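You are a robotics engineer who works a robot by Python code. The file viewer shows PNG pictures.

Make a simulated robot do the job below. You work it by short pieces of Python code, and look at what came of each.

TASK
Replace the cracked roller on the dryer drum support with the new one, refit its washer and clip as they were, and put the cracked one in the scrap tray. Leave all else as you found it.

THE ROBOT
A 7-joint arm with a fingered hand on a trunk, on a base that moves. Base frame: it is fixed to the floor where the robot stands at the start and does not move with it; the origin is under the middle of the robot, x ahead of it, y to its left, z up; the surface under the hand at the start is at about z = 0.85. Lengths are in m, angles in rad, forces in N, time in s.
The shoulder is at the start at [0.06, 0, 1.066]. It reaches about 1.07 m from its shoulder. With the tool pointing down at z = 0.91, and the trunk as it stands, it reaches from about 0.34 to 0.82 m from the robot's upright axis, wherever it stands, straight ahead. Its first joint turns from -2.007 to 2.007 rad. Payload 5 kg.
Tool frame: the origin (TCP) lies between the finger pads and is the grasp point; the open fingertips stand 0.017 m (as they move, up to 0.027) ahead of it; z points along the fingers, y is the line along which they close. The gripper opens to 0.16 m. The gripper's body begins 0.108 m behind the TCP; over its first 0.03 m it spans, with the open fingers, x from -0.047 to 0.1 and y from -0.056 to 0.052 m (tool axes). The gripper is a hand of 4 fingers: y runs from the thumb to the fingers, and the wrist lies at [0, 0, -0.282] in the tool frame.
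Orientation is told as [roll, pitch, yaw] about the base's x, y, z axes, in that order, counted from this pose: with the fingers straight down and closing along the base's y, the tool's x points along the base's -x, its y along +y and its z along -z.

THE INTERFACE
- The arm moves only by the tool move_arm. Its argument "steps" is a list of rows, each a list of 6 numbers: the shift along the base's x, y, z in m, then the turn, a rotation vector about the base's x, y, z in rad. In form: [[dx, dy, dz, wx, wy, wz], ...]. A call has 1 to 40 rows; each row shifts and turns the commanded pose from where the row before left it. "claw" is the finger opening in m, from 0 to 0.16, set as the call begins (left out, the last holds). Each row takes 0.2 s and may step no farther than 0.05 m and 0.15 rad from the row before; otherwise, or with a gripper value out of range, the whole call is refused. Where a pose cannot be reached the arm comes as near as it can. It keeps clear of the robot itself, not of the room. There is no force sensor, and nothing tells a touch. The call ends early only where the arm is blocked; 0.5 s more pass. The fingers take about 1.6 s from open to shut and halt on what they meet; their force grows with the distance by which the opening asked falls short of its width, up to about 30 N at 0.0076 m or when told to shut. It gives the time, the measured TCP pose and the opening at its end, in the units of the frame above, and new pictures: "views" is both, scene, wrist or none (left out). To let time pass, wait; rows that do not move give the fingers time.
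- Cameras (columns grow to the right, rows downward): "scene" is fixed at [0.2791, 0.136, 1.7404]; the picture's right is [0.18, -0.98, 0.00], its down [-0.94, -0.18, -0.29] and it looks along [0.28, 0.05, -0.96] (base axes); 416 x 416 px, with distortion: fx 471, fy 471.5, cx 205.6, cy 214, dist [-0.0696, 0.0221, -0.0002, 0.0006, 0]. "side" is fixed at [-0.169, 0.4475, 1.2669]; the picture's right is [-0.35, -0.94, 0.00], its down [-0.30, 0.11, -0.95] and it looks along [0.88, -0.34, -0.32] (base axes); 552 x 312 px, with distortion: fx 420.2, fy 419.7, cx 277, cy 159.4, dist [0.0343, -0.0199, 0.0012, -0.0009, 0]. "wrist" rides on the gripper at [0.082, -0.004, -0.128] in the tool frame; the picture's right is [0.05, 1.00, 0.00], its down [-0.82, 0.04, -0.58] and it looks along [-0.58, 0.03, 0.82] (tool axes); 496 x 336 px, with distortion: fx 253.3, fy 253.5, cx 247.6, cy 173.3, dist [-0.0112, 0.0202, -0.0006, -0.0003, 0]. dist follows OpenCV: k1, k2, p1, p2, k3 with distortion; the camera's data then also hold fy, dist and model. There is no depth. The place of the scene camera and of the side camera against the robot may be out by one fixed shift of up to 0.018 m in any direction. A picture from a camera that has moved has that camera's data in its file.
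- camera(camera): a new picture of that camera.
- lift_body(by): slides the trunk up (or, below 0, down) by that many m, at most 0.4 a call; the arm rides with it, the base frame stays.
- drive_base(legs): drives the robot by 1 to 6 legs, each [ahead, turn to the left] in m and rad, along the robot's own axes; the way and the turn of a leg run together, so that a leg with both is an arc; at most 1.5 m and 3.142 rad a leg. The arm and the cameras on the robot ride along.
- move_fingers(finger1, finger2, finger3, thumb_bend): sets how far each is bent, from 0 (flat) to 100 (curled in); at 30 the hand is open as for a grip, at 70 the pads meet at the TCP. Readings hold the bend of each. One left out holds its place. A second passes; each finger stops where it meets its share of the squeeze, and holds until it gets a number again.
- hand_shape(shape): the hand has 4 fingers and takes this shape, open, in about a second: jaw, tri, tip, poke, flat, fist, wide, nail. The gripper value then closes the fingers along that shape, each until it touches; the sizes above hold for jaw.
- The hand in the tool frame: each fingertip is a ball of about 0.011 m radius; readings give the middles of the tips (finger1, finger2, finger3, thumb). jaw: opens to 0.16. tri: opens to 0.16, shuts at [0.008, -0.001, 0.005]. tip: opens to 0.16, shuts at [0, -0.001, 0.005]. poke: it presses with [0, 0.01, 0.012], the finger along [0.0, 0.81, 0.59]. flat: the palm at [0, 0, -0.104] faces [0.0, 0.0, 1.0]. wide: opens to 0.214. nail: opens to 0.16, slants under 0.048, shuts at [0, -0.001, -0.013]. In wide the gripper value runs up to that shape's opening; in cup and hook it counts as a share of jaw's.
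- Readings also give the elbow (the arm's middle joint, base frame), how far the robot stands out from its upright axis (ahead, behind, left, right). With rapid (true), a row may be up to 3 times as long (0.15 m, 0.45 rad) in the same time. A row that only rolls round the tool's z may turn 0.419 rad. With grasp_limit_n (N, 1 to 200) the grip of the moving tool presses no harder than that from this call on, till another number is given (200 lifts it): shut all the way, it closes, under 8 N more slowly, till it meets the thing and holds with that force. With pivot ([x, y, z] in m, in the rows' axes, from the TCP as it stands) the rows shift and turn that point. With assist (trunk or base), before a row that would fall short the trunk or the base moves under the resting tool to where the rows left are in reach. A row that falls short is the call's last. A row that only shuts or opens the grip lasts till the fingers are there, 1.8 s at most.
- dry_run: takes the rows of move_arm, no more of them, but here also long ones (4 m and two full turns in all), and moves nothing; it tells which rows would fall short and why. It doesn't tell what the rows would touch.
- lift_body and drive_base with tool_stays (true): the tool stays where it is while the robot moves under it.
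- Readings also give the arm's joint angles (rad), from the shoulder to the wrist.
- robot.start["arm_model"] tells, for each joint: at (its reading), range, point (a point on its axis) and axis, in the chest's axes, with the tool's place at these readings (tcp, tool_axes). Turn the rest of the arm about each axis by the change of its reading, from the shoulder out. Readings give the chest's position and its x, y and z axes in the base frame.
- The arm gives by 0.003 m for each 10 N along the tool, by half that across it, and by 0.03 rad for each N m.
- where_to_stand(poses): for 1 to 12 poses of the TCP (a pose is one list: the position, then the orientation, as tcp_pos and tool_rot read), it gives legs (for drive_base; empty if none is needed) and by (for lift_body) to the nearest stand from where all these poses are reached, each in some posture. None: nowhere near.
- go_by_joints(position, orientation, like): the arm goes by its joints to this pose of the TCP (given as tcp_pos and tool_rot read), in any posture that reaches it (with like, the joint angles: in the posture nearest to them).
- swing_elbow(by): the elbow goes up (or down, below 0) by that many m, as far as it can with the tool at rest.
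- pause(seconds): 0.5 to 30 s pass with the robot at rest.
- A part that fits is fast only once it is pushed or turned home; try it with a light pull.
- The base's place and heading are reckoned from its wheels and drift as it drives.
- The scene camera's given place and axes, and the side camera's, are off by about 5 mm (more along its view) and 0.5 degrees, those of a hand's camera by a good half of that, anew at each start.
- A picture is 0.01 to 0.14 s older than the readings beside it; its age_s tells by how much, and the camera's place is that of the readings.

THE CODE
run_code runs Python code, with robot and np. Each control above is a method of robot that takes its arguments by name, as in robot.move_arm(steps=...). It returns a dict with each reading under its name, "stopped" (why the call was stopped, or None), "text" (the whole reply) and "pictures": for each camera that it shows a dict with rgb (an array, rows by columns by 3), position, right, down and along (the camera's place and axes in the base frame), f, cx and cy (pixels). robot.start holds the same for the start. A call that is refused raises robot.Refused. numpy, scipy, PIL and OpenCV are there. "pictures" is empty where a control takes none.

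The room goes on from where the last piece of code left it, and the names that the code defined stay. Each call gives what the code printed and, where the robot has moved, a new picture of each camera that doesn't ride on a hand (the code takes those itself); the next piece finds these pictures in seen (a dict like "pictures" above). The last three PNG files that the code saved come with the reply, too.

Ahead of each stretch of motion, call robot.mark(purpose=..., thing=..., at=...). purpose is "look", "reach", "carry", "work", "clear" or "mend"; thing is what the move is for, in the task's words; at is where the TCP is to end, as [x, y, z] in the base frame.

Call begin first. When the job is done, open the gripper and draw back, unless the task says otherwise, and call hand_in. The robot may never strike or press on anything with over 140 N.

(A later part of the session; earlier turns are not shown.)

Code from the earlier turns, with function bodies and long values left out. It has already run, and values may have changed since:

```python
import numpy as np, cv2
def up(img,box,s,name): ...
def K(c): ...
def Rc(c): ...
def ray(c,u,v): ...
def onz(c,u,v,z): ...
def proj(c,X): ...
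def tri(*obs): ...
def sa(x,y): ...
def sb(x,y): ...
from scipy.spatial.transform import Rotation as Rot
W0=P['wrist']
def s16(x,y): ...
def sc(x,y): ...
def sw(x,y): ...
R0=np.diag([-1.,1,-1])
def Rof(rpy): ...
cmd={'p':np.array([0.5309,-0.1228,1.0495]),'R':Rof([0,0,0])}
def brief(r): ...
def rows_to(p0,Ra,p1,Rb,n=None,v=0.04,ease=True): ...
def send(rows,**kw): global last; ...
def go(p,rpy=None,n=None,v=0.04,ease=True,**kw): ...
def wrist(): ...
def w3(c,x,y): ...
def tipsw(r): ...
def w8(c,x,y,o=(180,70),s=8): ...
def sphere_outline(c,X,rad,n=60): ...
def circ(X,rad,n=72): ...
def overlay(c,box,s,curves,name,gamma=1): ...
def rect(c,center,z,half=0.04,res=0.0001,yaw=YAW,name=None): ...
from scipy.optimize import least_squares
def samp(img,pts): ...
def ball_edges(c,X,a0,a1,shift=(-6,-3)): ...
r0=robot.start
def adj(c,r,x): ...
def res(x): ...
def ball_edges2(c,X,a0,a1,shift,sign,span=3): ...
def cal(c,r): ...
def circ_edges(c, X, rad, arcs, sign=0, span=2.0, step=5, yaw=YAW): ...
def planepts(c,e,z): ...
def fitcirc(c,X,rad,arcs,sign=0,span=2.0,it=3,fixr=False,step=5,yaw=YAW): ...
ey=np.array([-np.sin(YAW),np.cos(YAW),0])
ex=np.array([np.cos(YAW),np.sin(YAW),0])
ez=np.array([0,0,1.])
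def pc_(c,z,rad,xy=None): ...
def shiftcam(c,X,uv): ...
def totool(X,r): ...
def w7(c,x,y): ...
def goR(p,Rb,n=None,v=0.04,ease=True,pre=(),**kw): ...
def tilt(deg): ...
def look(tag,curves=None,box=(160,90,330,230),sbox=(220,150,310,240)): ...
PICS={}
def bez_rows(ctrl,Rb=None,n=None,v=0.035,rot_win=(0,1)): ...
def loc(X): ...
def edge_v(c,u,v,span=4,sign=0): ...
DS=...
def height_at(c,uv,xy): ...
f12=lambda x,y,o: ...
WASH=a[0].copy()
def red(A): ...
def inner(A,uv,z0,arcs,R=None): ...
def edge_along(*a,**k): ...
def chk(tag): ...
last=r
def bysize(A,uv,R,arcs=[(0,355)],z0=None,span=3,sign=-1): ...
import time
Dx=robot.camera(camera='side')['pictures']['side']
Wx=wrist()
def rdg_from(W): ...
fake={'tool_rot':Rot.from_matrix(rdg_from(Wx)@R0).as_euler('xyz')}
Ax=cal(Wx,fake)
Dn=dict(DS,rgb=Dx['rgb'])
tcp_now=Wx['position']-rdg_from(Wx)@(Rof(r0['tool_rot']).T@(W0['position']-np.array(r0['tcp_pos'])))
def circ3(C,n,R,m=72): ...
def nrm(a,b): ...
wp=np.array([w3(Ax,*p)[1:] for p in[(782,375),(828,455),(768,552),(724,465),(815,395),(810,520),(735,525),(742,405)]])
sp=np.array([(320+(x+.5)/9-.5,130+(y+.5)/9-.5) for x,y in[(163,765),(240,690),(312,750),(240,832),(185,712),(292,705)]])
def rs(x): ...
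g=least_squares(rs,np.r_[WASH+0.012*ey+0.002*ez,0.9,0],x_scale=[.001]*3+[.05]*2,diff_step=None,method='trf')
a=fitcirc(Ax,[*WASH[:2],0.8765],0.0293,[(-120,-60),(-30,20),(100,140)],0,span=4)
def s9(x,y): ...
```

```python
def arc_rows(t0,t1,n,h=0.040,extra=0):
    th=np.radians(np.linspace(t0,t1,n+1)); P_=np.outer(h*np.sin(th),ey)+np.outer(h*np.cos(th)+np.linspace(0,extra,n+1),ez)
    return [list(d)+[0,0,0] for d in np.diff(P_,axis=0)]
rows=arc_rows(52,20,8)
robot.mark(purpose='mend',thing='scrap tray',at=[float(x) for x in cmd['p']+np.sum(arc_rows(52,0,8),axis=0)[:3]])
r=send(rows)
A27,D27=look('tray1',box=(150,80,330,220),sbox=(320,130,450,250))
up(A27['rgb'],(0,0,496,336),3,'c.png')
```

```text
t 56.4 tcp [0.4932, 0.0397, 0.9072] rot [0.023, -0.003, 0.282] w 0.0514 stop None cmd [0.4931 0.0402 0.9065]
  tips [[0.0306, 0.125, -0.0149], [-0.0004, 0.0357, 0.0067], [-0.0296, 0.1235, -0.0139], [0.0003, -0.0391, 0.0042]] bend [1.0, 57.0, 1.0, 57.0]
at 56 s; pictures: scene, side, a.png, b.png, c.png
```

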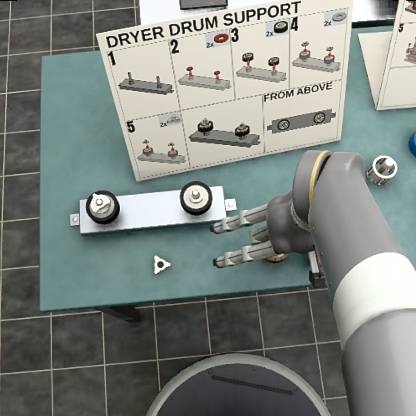

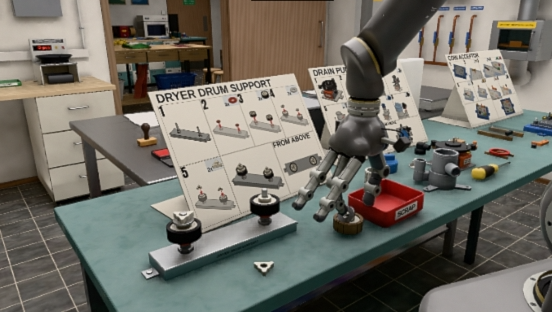

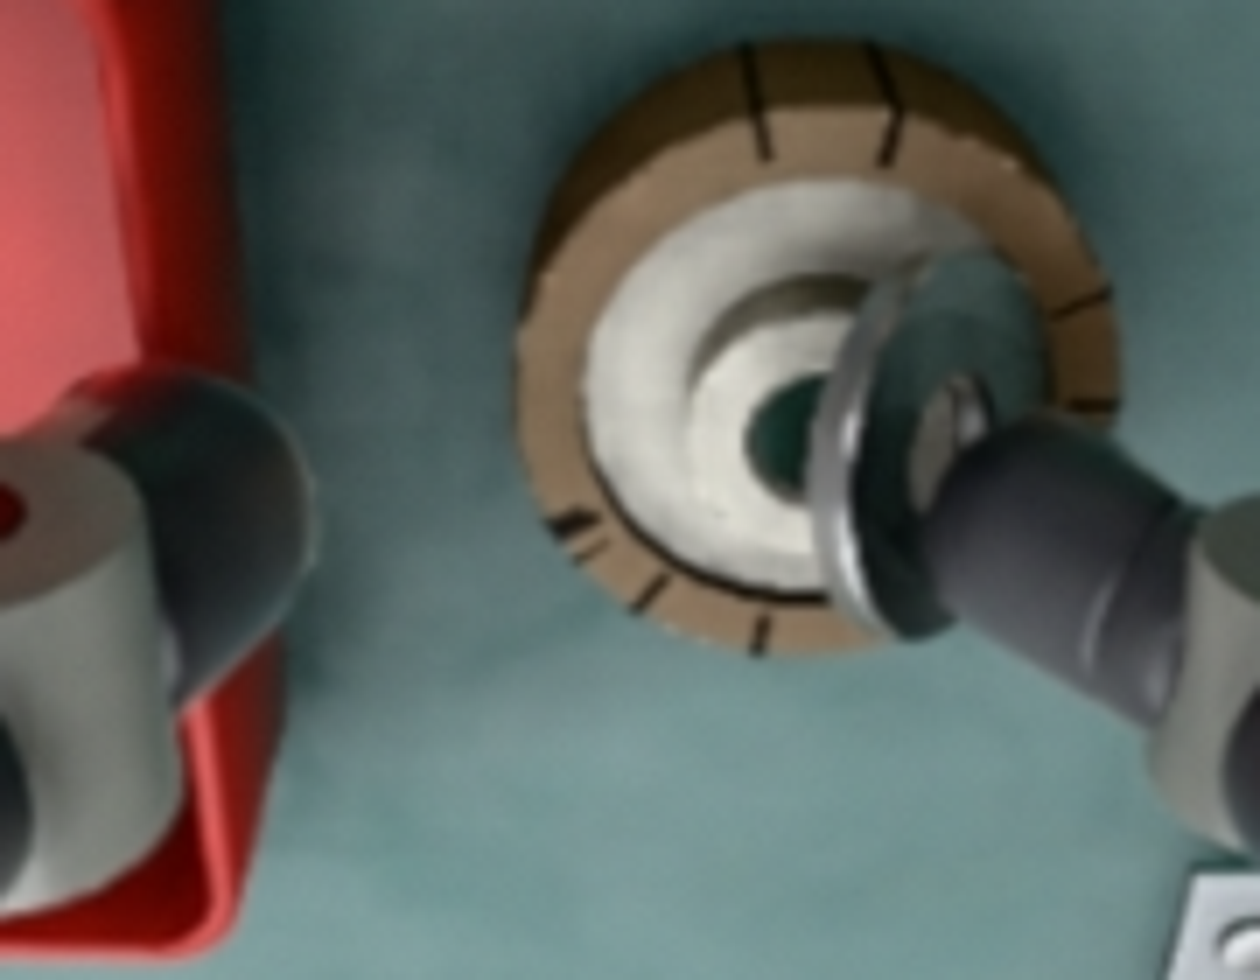

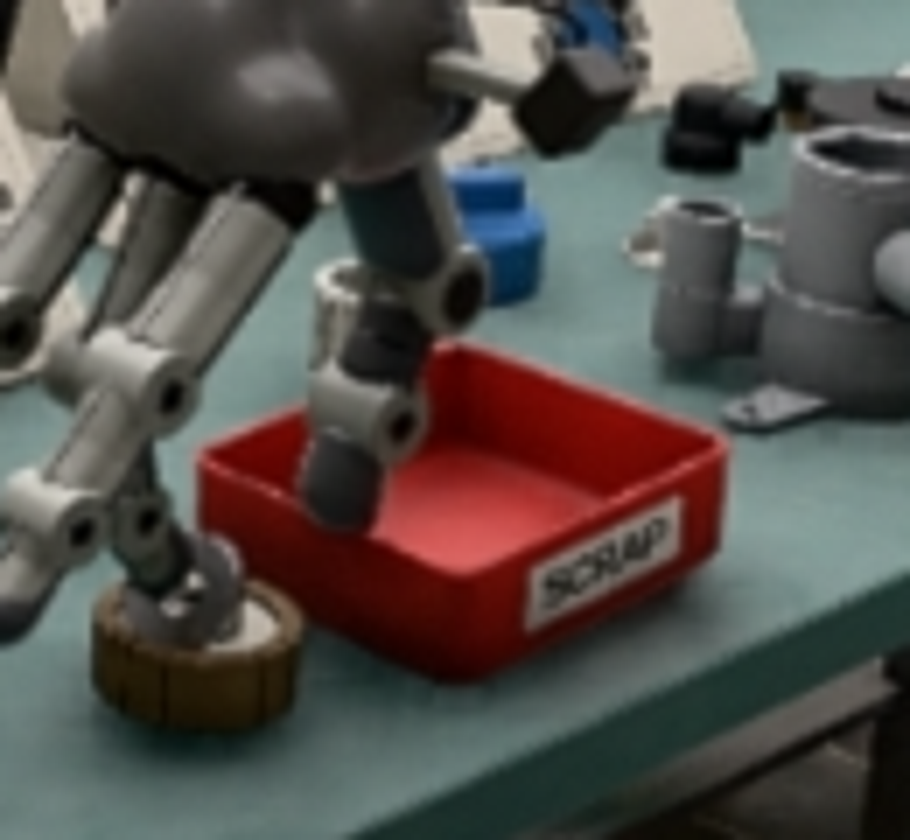

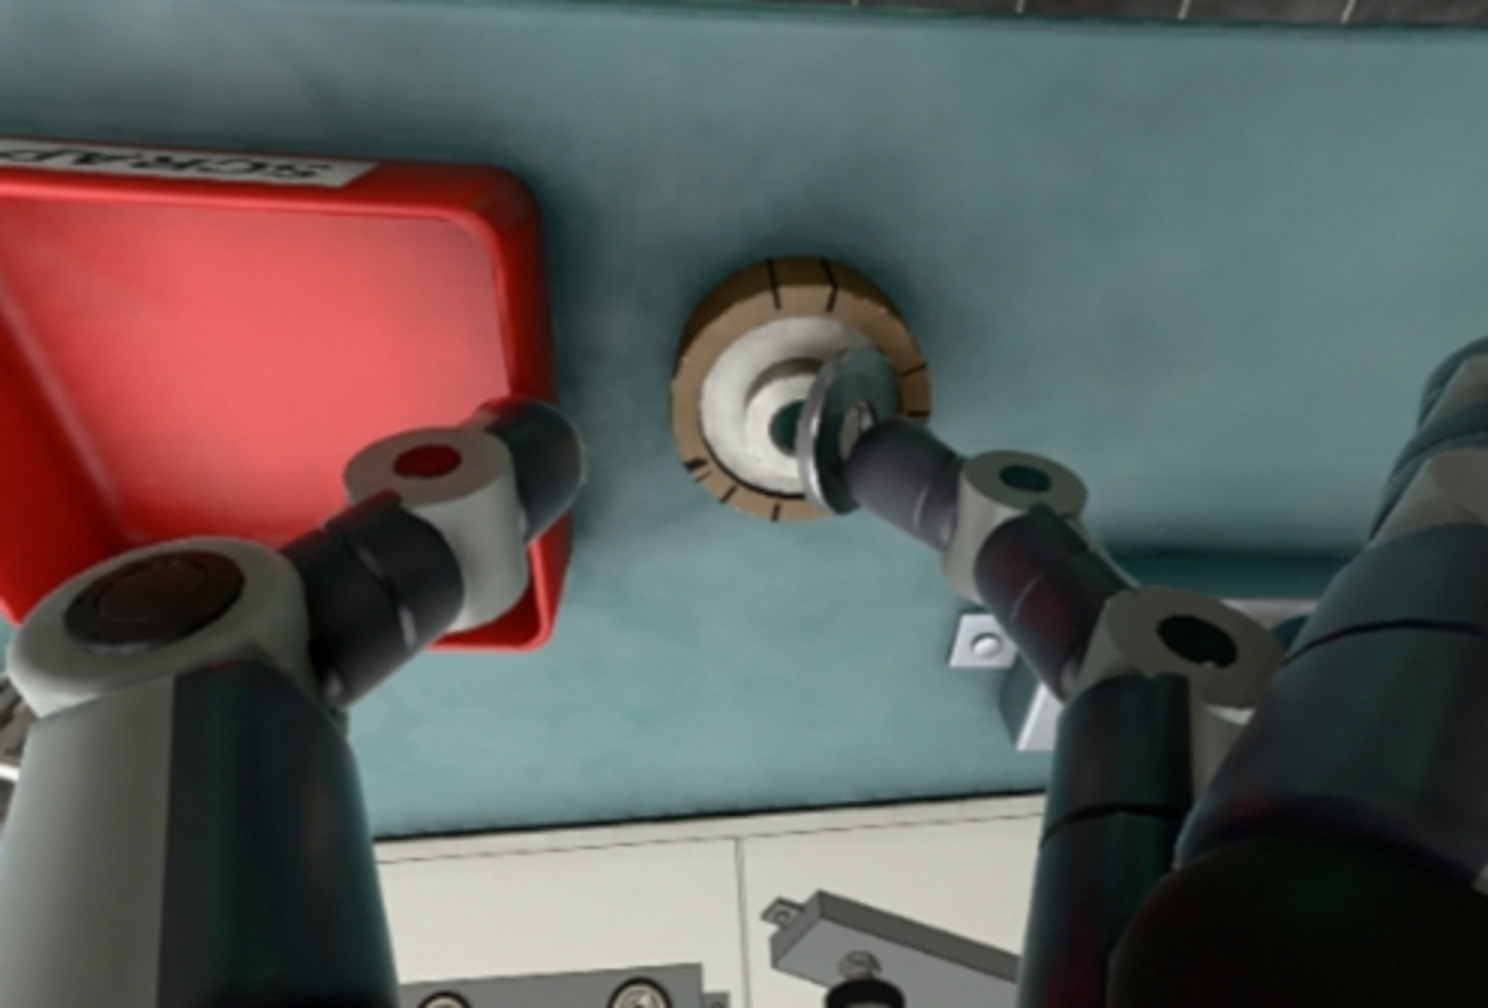

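```python
d=-0.013*ey+0.003*ez
r=send([list(d*k)+[0,0,0] for k in (0.12,0.18,0.18,0.16,0.14,0.12,0.10)])
A28,D28=look('tray2',box=(180,70,360,210),sbox=(320,130,450,250))
up(A28['rgb'],(0,0,496,336),3,'c.png')
```

```text
t 58.3 tcp [0.497, 0.0286, 0.909] rot [0.027, 0.001, 0.281] w 0.0514 stop None cmd [0.4967 0.0277 0.9095]
  tips [[0.0306, 0.125, -0.0149], [-0.0001, 0.0365, 0.0058], [-0.0296, 0.1235, -0.0139], [0.0002, -0.0372, 0.0039]] bend [1.0, 57.0, 1.0, 57.0]
at 58 s; pictures: scene, side, a.png, b.png, c.png
```

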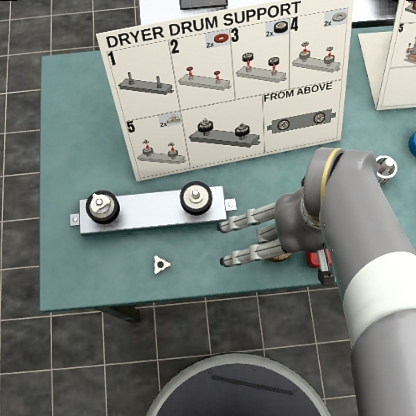

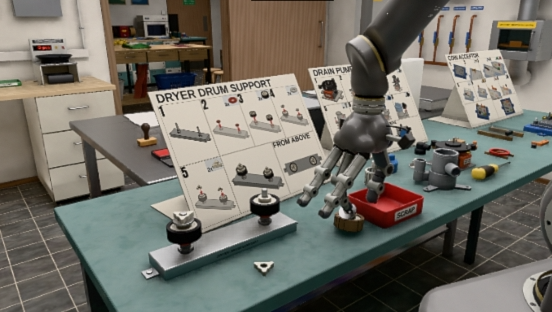

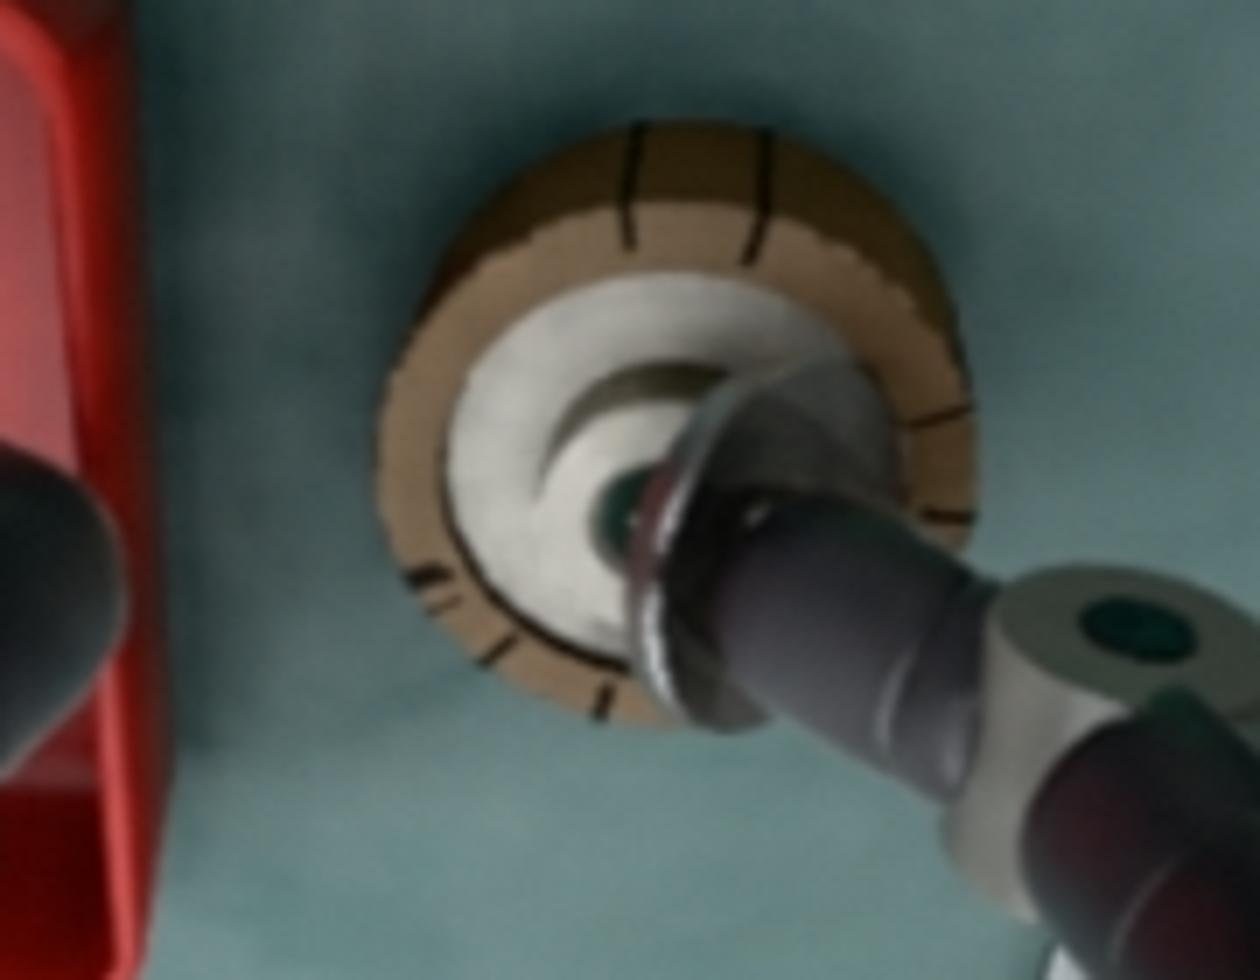

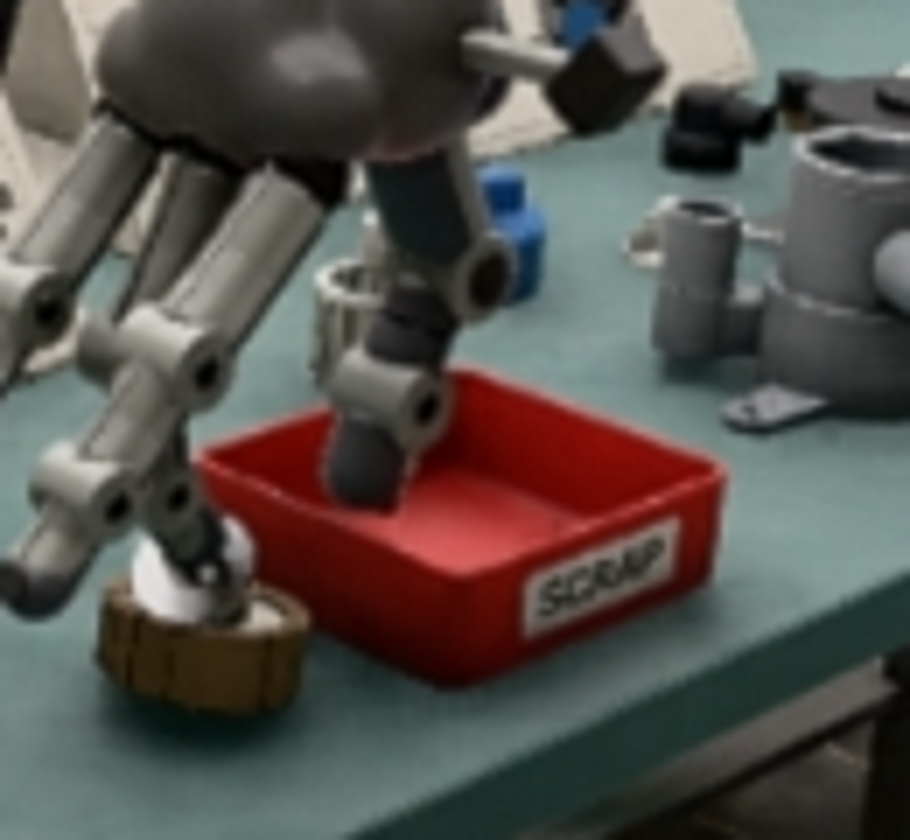

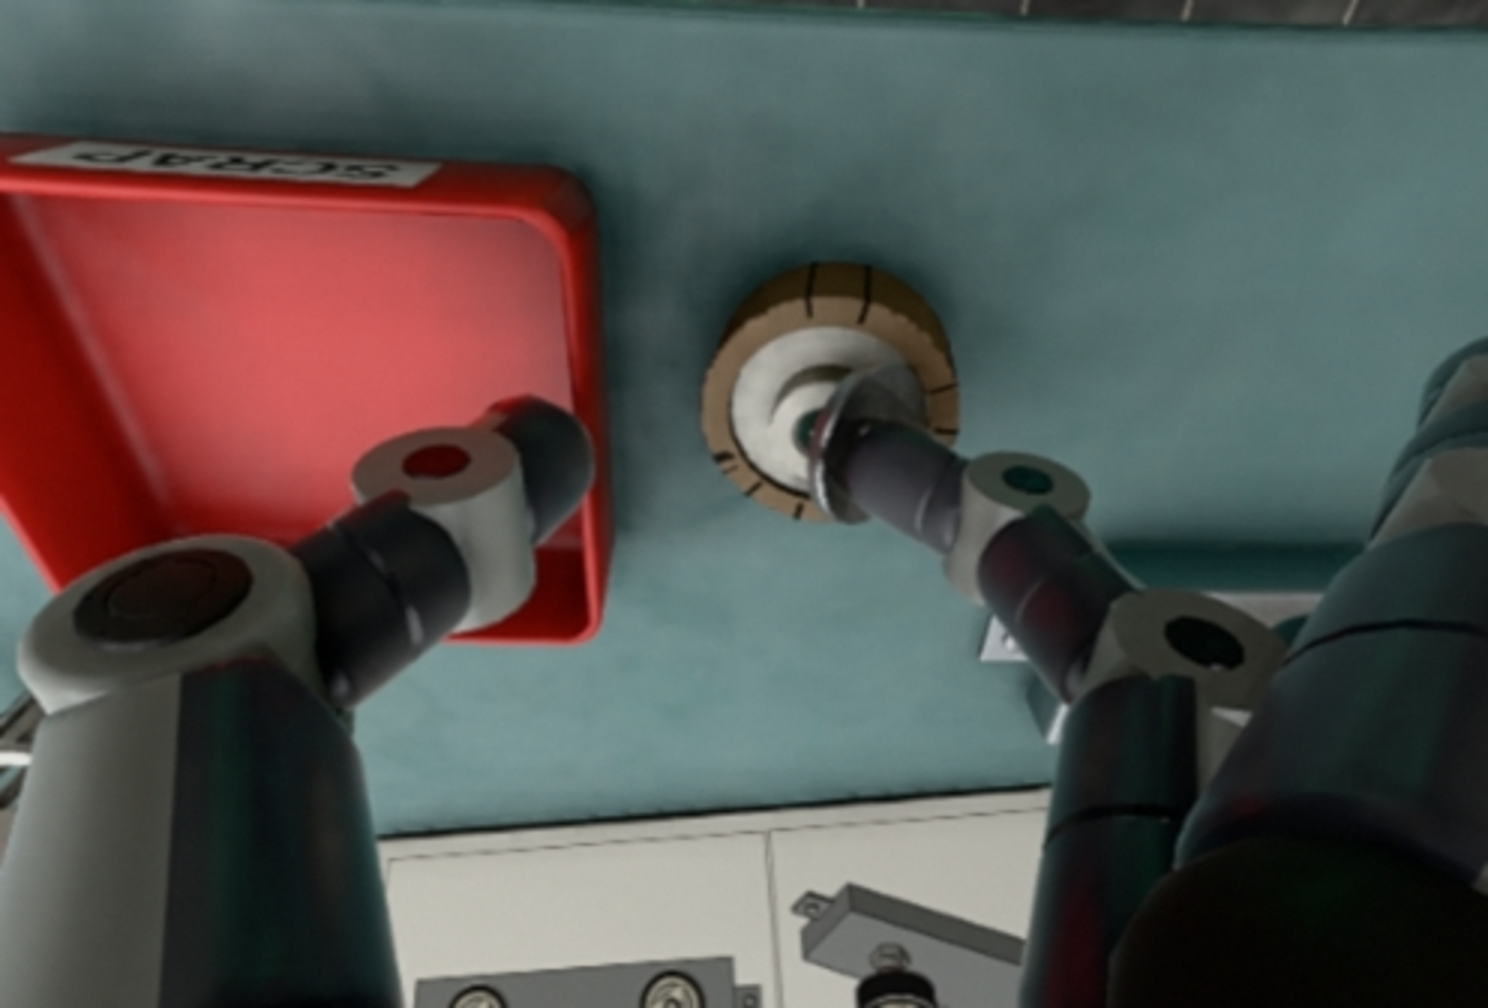

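```python
d=(0.75*ey+0.66*ez)*0.032
robot.mark(purpose='mend',thing='washer',at=[float(x) for x in cmd['p']+d])
r=send([list(d*k)+[0,0,0] for k in (0.05,0.07,0.08,0.1,0.15,0.2,0.2,0.15)])
A29,D29=look('back1',box=(180,60,360,200),sbox=(320,180,400,250))
up(A29['rgb'],(0,0,496,336),3,'c.png')
```

```text
t 60.1 tcp [0.4895, 0.0493, 0.9302] rot [0.026, 0.001, 0.28] w 0.0497 stop None cmd [0.4901 0.0508 0.9306]
  tips [[0.0306, 0.125, -0.0149], [0.0008, 0.0361, 0.007], [-0.0296, 0.1235, -0.0139], [0.0002, -0.0372, 0.0039]] bend [1.0, 57.0, 1.0, 57.0]
at 60 s; pictures: scene, side, a.png, b.png, c.png
```

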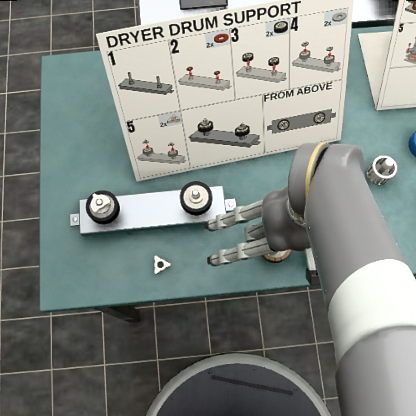

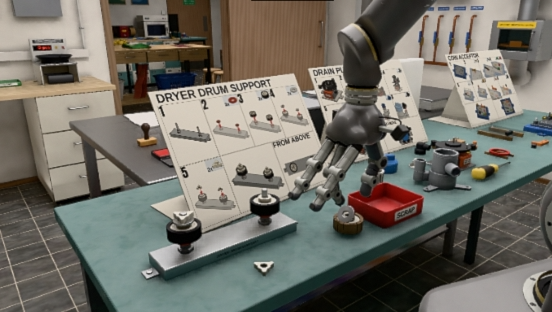

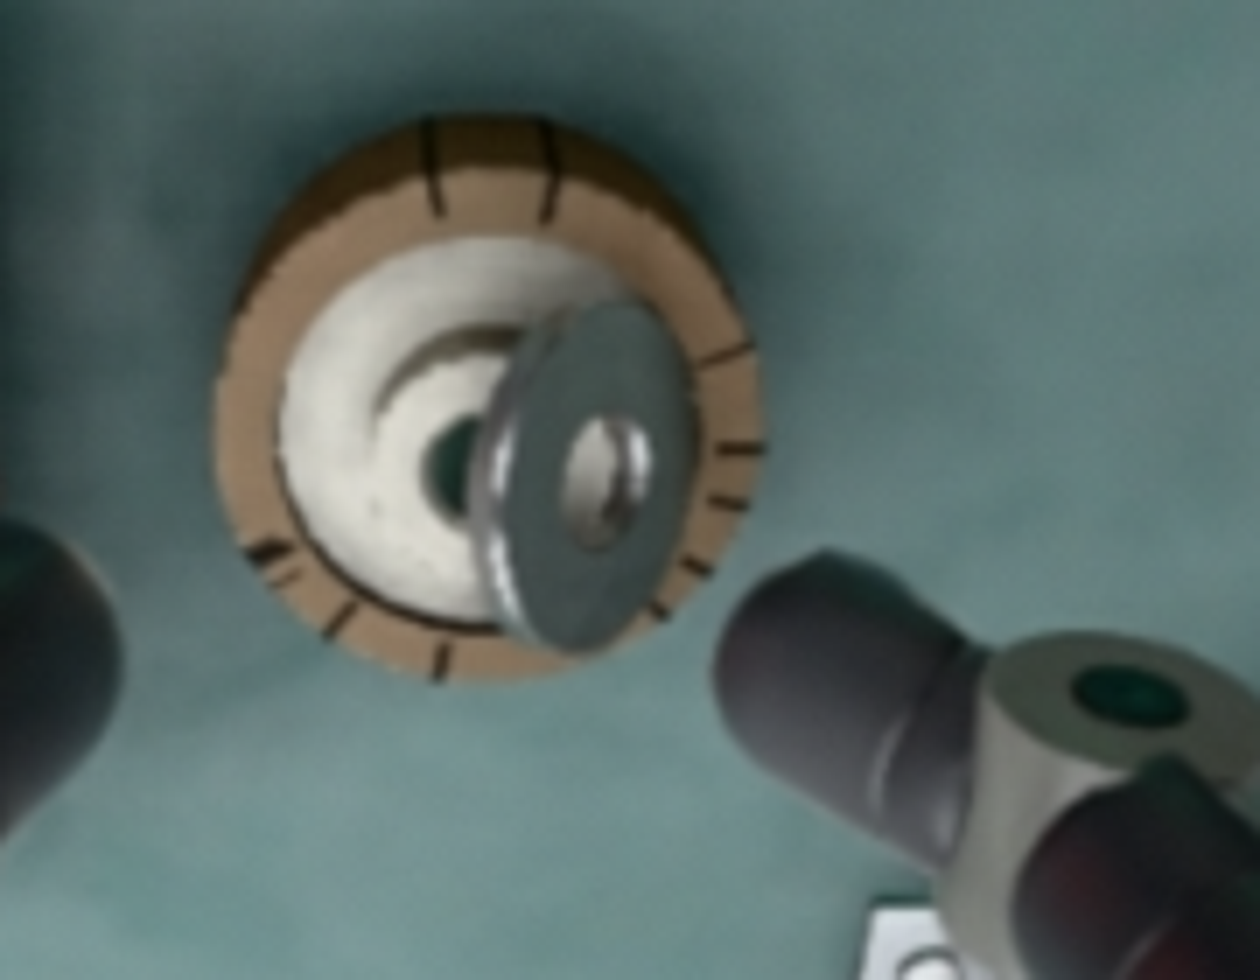

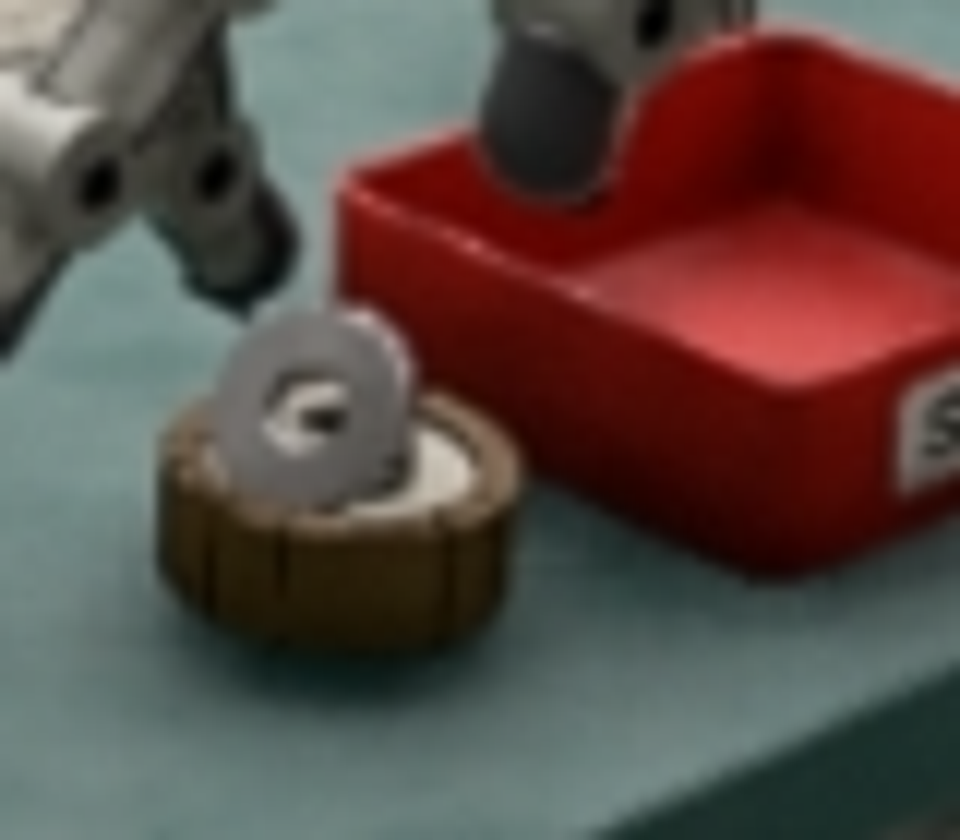

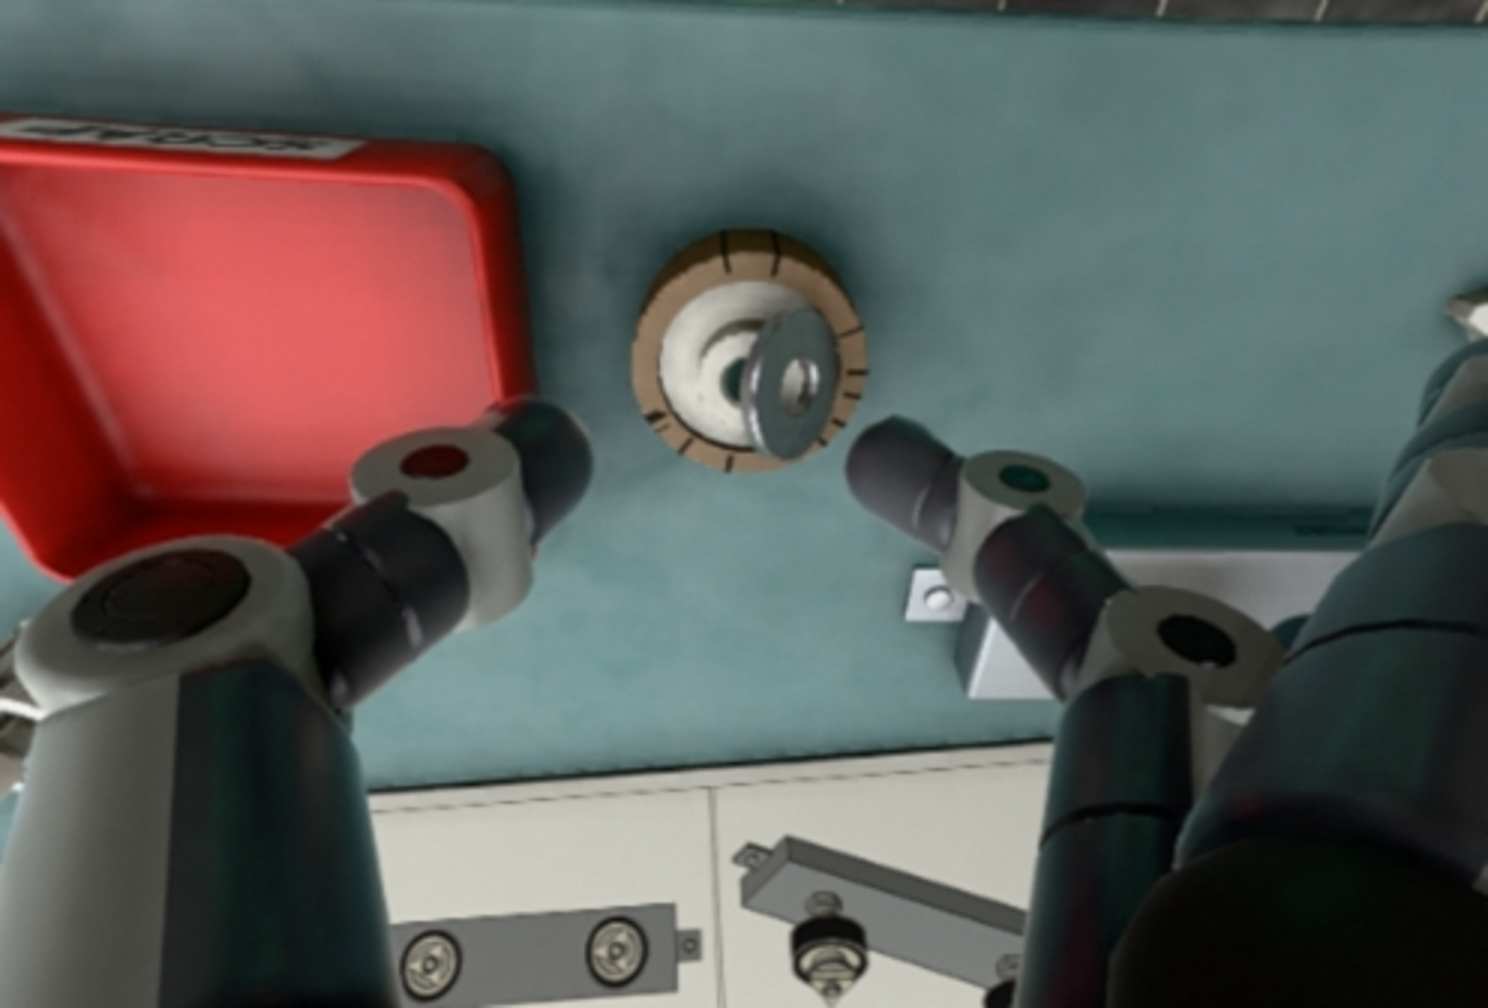

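```python
a=fitcirc(A29,[*WASH[:2],0.8765],0.0293,[(-120,-60),(-30,30),(80,200)],0,span=4); CRK=a[0].copy(); print('tyre',loc(a[0]),a[1],a[3])
def p7(x,y,o): return (o[0]+(x+.5)/7-.5,o[1]+(y+.5)/7-.5)
wp=np.array([p7(x,y,(180,60)) for x,y in[(622,298),(672,325),(699,420),(672,560),(625,630),(575,652),(528,590),(512,500),(530,400),(570,328)]])
sp=np.array([(320+(x+.5)/12-.5,180+(y+.5)/12-.5) for x,y in[(213,420),(245,345),(315,312),(375,340),(398,400),(370,478),(300,511),(235,485)]])
Dn=dict(DS,rgb=D29['rgb'])
# local shift of the side camera from the tyre's top
print('side tyre centre model',proj(Dn,CRK),'seen',(320+(343+.5)/12-.5,180+(462+.5)/12-.5))
sh=np.array([320+(343+.5)/12-.5,180+(462+.5)/12-.5])-proj(Dn,CRK)[0]
def rs(x):
    Q=circ3(x[:3],nrm(x[3],x[4]),0.0174,1440); pw=proj(A29,Q); ps=proj(Dn,Q)+sh
    return np.r_[[np.min(np.linalg.norm(pw-p,axis=1)) for p in wp],[np.min(np.linalg.norm(ps-p,axis=1)) for p in sp]]
g=least_squares(rs,g.x,x_scale=[.001]*3+[.05]*2,diff_step=1e-4); n_w=nrm(*g.x[3:]); C_w=g.x[:3].copy()
print(loc(C_w),'n',n_w@ex,n_w@ey,n_w[2],'tilt',np.degrees(np.arccos(n_w[2])),g.fun.round(1))
overlay(A29,(200,70,300,165),11,[proj(A29,circ3(C_w,n_w,0.0174)),proj(A29,circ3(C_w,n_w,0.0069)),proj(A29,circ3(C_w-0.0035*n_w,n_w,0.0174))],'a.png')
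u_w=ez-n_w*n_w[2]; u_w/=np.linalg.norm(u_w)
Rg=np.c_[u_w,np.cross(-n_w,u_w),-n_w]; print(Rg, Rot.from_matrix(Rg@R0).as_euler('xyz'))
print(last['joint angles'])
pre=C_w+0.05*n_w
def lrow(p0,Ra,p1,Rb): return [float(x) for x in np.r_[p1-p0,Rot.from_matrix(Rb@Ra.T).as_rotvec()]]
print(robot.dry_run(steps=[lrow(cmd['p'],cmd['R'],pre+0.02*ez,Rg),lrow(pre+0.02*ez,Rg,C_w,Rg)])['text'])
Rg2=np.c_[-u_w,np.cross(-n_w,-u_w),-n_w]
print(robot.dry_run(steps=[lrow(cmd['p'],cmd['R'],pre+0.02*ez,Rg2),lrow(pre+0.02*ez,Rg2,C_w,Rg2)])['text'])
```

```text
tyre [[-0.0937 -0.1386  0.8765]] 0.029313340343488734 0.10839147943181304
side tyre centre model [[347.3983 217.7314]] seen (348.125, 218.04166666666666)
[[-0.0969 -0.1269  0.8898]] n -0.17056083367479868 0.7855687608570704 0.594803096815782 tilt 53.50140340903739 [0.2 0.1 0.2 0.3 0.3 0.4 0.6 0.1 0.3 0.4 0.1 0.2 0.2 0.5 1.  0.9 0.6 0.1]
[[ 0.2815 -0.8809  0.3805]
 [-0.524  -0.4733 -0.7081]
 [ 0.8039  0.     -0.5948]] [0.     0.9338 2.0638]
[0.15, 0.195, 0.269, 2.094, -0.302, 1.009, -1.986]
every row is in reach
fingertips at the last pose, as now bent (base frame): [[0.375, 0.002, 0.923], [0.453, 0.044, 0.885], [0.359, 0.033, 0.874], [0.516, 0.081, 0.887]]
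every row is in reach
fingertips at the last pose, as now bent (base frame): [[0.578, 0.152, 0.874], [0.517, 0.078, 0.885], [0.595, 0.119, 0.922], [0.451, 0.046, 0.887]]
at 60 s; pictures: scene, side, a.png
```

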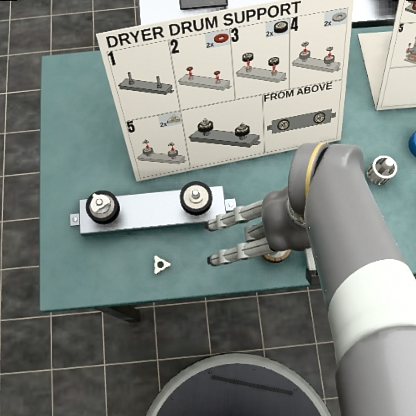

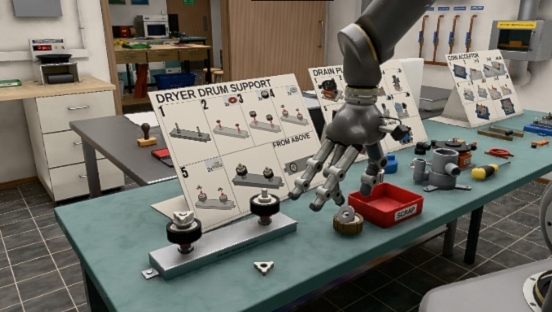

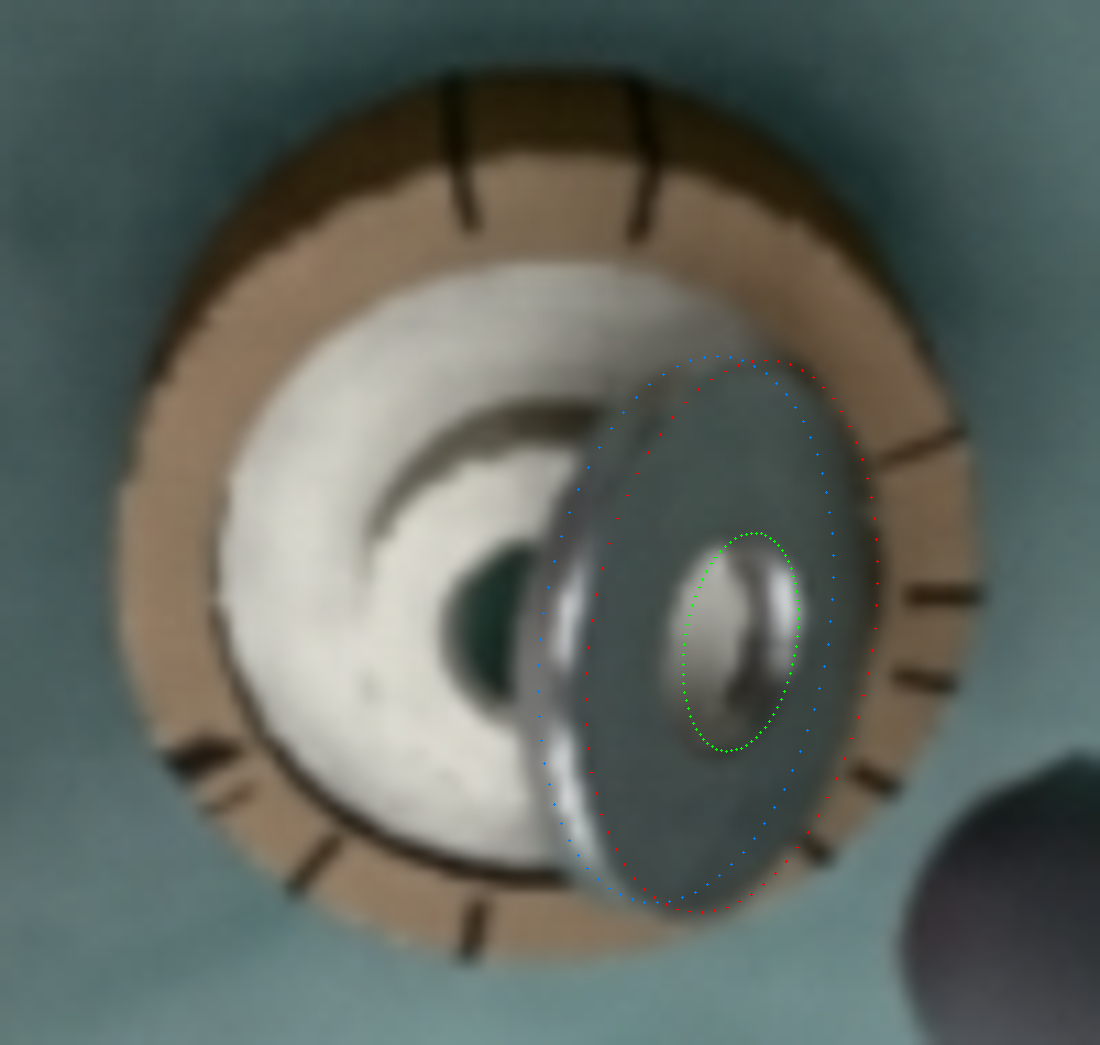

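```python
def hand_spheres(w=0.05,shape='tip'):
    S=[]; h=w/2
    def chain(pts,r):
        for a_,b_ in zip(pts[:-1],pts[1:]):
            for k in np.linspace(0,1,4): S.append([*(np.array(a_)*(1-k)+np.array(b_)*k),r])
    f=lambda x,h:[(x,h+0.011,0.006),(x,h+0.029,-0.011),(x,h+0.033,-0.05),(x,0.035,-0.105)]
    chain(f(0,h),0.0135); S.append([0,h+0.02,0.016,0.006])
    for x in(-.03,.03):
        if shape=='tip': chain([(x,0.124,-0.012),(x,0.104,-0.033),(x,0.075,-0.063),(x,0.035,-0.105)],0.0145)
        else: chain(f(x,h),0.0135); S.append([x,h+0.02,0.016,0.006])
    chain([(0,-h-0.012,0.004),(0,-h-0.02,-0.02),(0,-h-0.035,-0.06),(0,-0.03,-0.11)],0.014); S.append([0,-h-0.02,0.015,0.007])
    S+= [[0,0,-0.14,0.06],[0.085,0,-0.13,0.025],[0,0,-0.2,0.045],[0,0,-0.282,0.06]]
    return np.array(S)
def sd_cyl(Q,c,r,z0,z1):
    a=np.hypot(Q[:,0]-c[0],Q[:,1]-c[1])-r; b=np.maximum(z0-Q[:,2],Q[:,2]-z1); return np.hypot(np.maximum(a,0),np.maximum(b,0))+np.minimum(np.maximum(a,b),0)
def sd_box(Q,lo,hi):
    d=np.maximum(np.array(lo)-Q,Q-np.array(hi)); return np.linalg.norm(np.maximum(d,0),axis=1)+np.minimum(d.max(1),0)
OBS={'table':lambda Q:sd_box(Q,(-0.19,-1,0.8),(0.6,0.34,0.849)),'bar':lambda Q:sd_box(Q,(-0.034,-0.055,0.8),(0.034,0.227,0.87)),
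 'new':lambda Q:np.minimum(sd_cyl(Q,(0,0),0.0295,0.87,0.922),sd_cyl(Q,(0,0),0.0125,0.87,0.944)),'left':lambda Q:np.minimum(sd_cyl(Q,(0,0.172),0.0295,0.87,0.922),sd_cyl(Q,(0,0.172),0.02,0.87,0.944)),
 'tray':lambda Q:sd_box(Q,(-0.14,-0.345,0.8),(-0.02,-0.204,0.888)),'crk':lambda Q:sd_cyl(Q,loc(CRK)[0],0.0295,0.85,0.8765),'washer':lambda Q:np.linalg.norm(Q-loc(C_w),axis=1)-0.018,
 'card':lambda Q:np.where(Q[:,2]<1.17,(0.084-0.1*Q[:,1]-Q[:,0])*0.88+(Q[:,2]-0.849)*0.476,1)}
def sweep(rows,w=0.05,shape='tip',skip=()):
    p=cmd['p'].copy();R=cmd['R'].copy();S=hand_spheres(w,shape);best={}
    for i,a in enumerate(rows):
        for k in range(3):
            p=p+np.array(a[:3])/3;R=Rot.from_rotvec(np.array(a[3:])/3).as_matrix()@R;Q=loc(p+S[:,:3]@R.T)
            for nm,fn in OBS.items():
                if nm in skip: continue
                d=(fn(Q)-S[:,3]).min()
                if nm not in best or d<best[nm][0]: best[nm]=(round(float(d),4),i)
    print(len(rows),'rows; max step',max(np.linalg.norm(a[:3]) for a in rows).round(3),max(np.linalg.norm(a[3:]) for a in rows).round(3),best)
PG=C_w+0.0037*n_w+0.0007*u_w+0.0005*Rg[:,1]
pre=PG+0.035*n_w
rowsA,Pp=bez_rows([cmd['p']+0.03*ez,PG+0.11*n_w,PG+0.08*n_w,pre],Rg,n=26,rot_win=(0,0.93))
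sweep(rowsA); print(loc(Pp)[::3])
print(robot.dry_run(steps=[[float(x) for x in a] for a in rowsA]+[lrow(pre,Rg,PG,Rg)])['text'])
```

```text
26 rows; max step 0.007 0.122 {'table': (0.0474, 25), 'bar': (0.0495, 25), 'new': (0.03, 0), 'left': (0.1246, 18), 'tray': (0.0238, 0), 'crk': (0.0274, 25), 'washer': (0.0092, 0), 'card': (0.1526, 25)}
[[-0.0936 -0.1439  0.9306]
 [-0.0939 -0.1429  0.9351]
 [-0.0958 -0.1342  0.9436]
 [-0.0994 -0.1176  0.9494]
 [-0.1038 -0.0972  0.9515]
 [-0.1084 -0.0762  0.9481]
 [-0.1086 -0.0754  0.9317]
 [-0.106  -0.0874  0.9208]
 [-0.1043 -0.0953  0.9147]]
every row is in reach
fingertips at the last pose, as now bent (base frame): [[0.373, 0.004, 0.926], [0.452, 0.046, 0.888], [0.358, 0.035, 0.877], [0.515, 0.083, 0.89]]
at 60 s; pictures: scene, side
```

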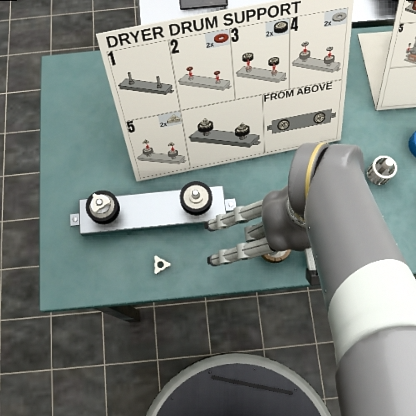

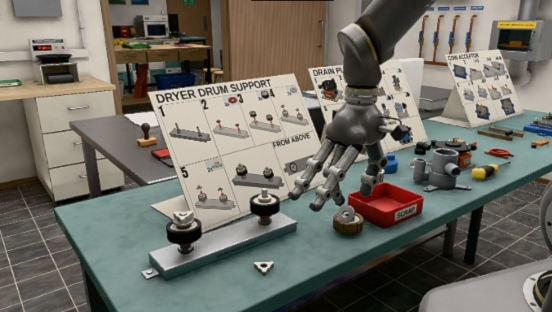

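```python
robot.mark(purpose='mend',thing='washer',at=[float(x) for x in PG])
r=send(rowsA); print(r['joint angles'],r['elbow'])
A30,D30=look('tiltpre',lambda A:[proj(A,circ3(C_w,n_w,0.0174)),proj(A,circ3(C_w,n_w,0.0069)),pc_(A,0.8765,0.0293,CRK)],box=(150,60,330,200),sbox=(280,150,410,260))
up(A30['rgb'],(0,0,496,336),3,'c.png')
```

```text
t 65.7 tcp [0.4667, 0.0937, 0.9135] rot [0.005, 0.937, 2.066] w 0.0497 stop None cmd [0.4673 0.093  0.9134]
  tips [[0.0306, 0.125, -0.0149], [0.0008, 0.0361, 0.007], [-0.0296, 0.1235, -0.0139], [0.0002, -0.0372, 0.0039]] bend [1.0, 57.0, 1.0, 57.0]
[-0.44, 0.442, 0.37, 2.211, -1.545, 1.511, -2.485] [0.2334, 0.096, 1.3982]
at 66 s; pictures: scene, side, a.png, b.png, c.png
```

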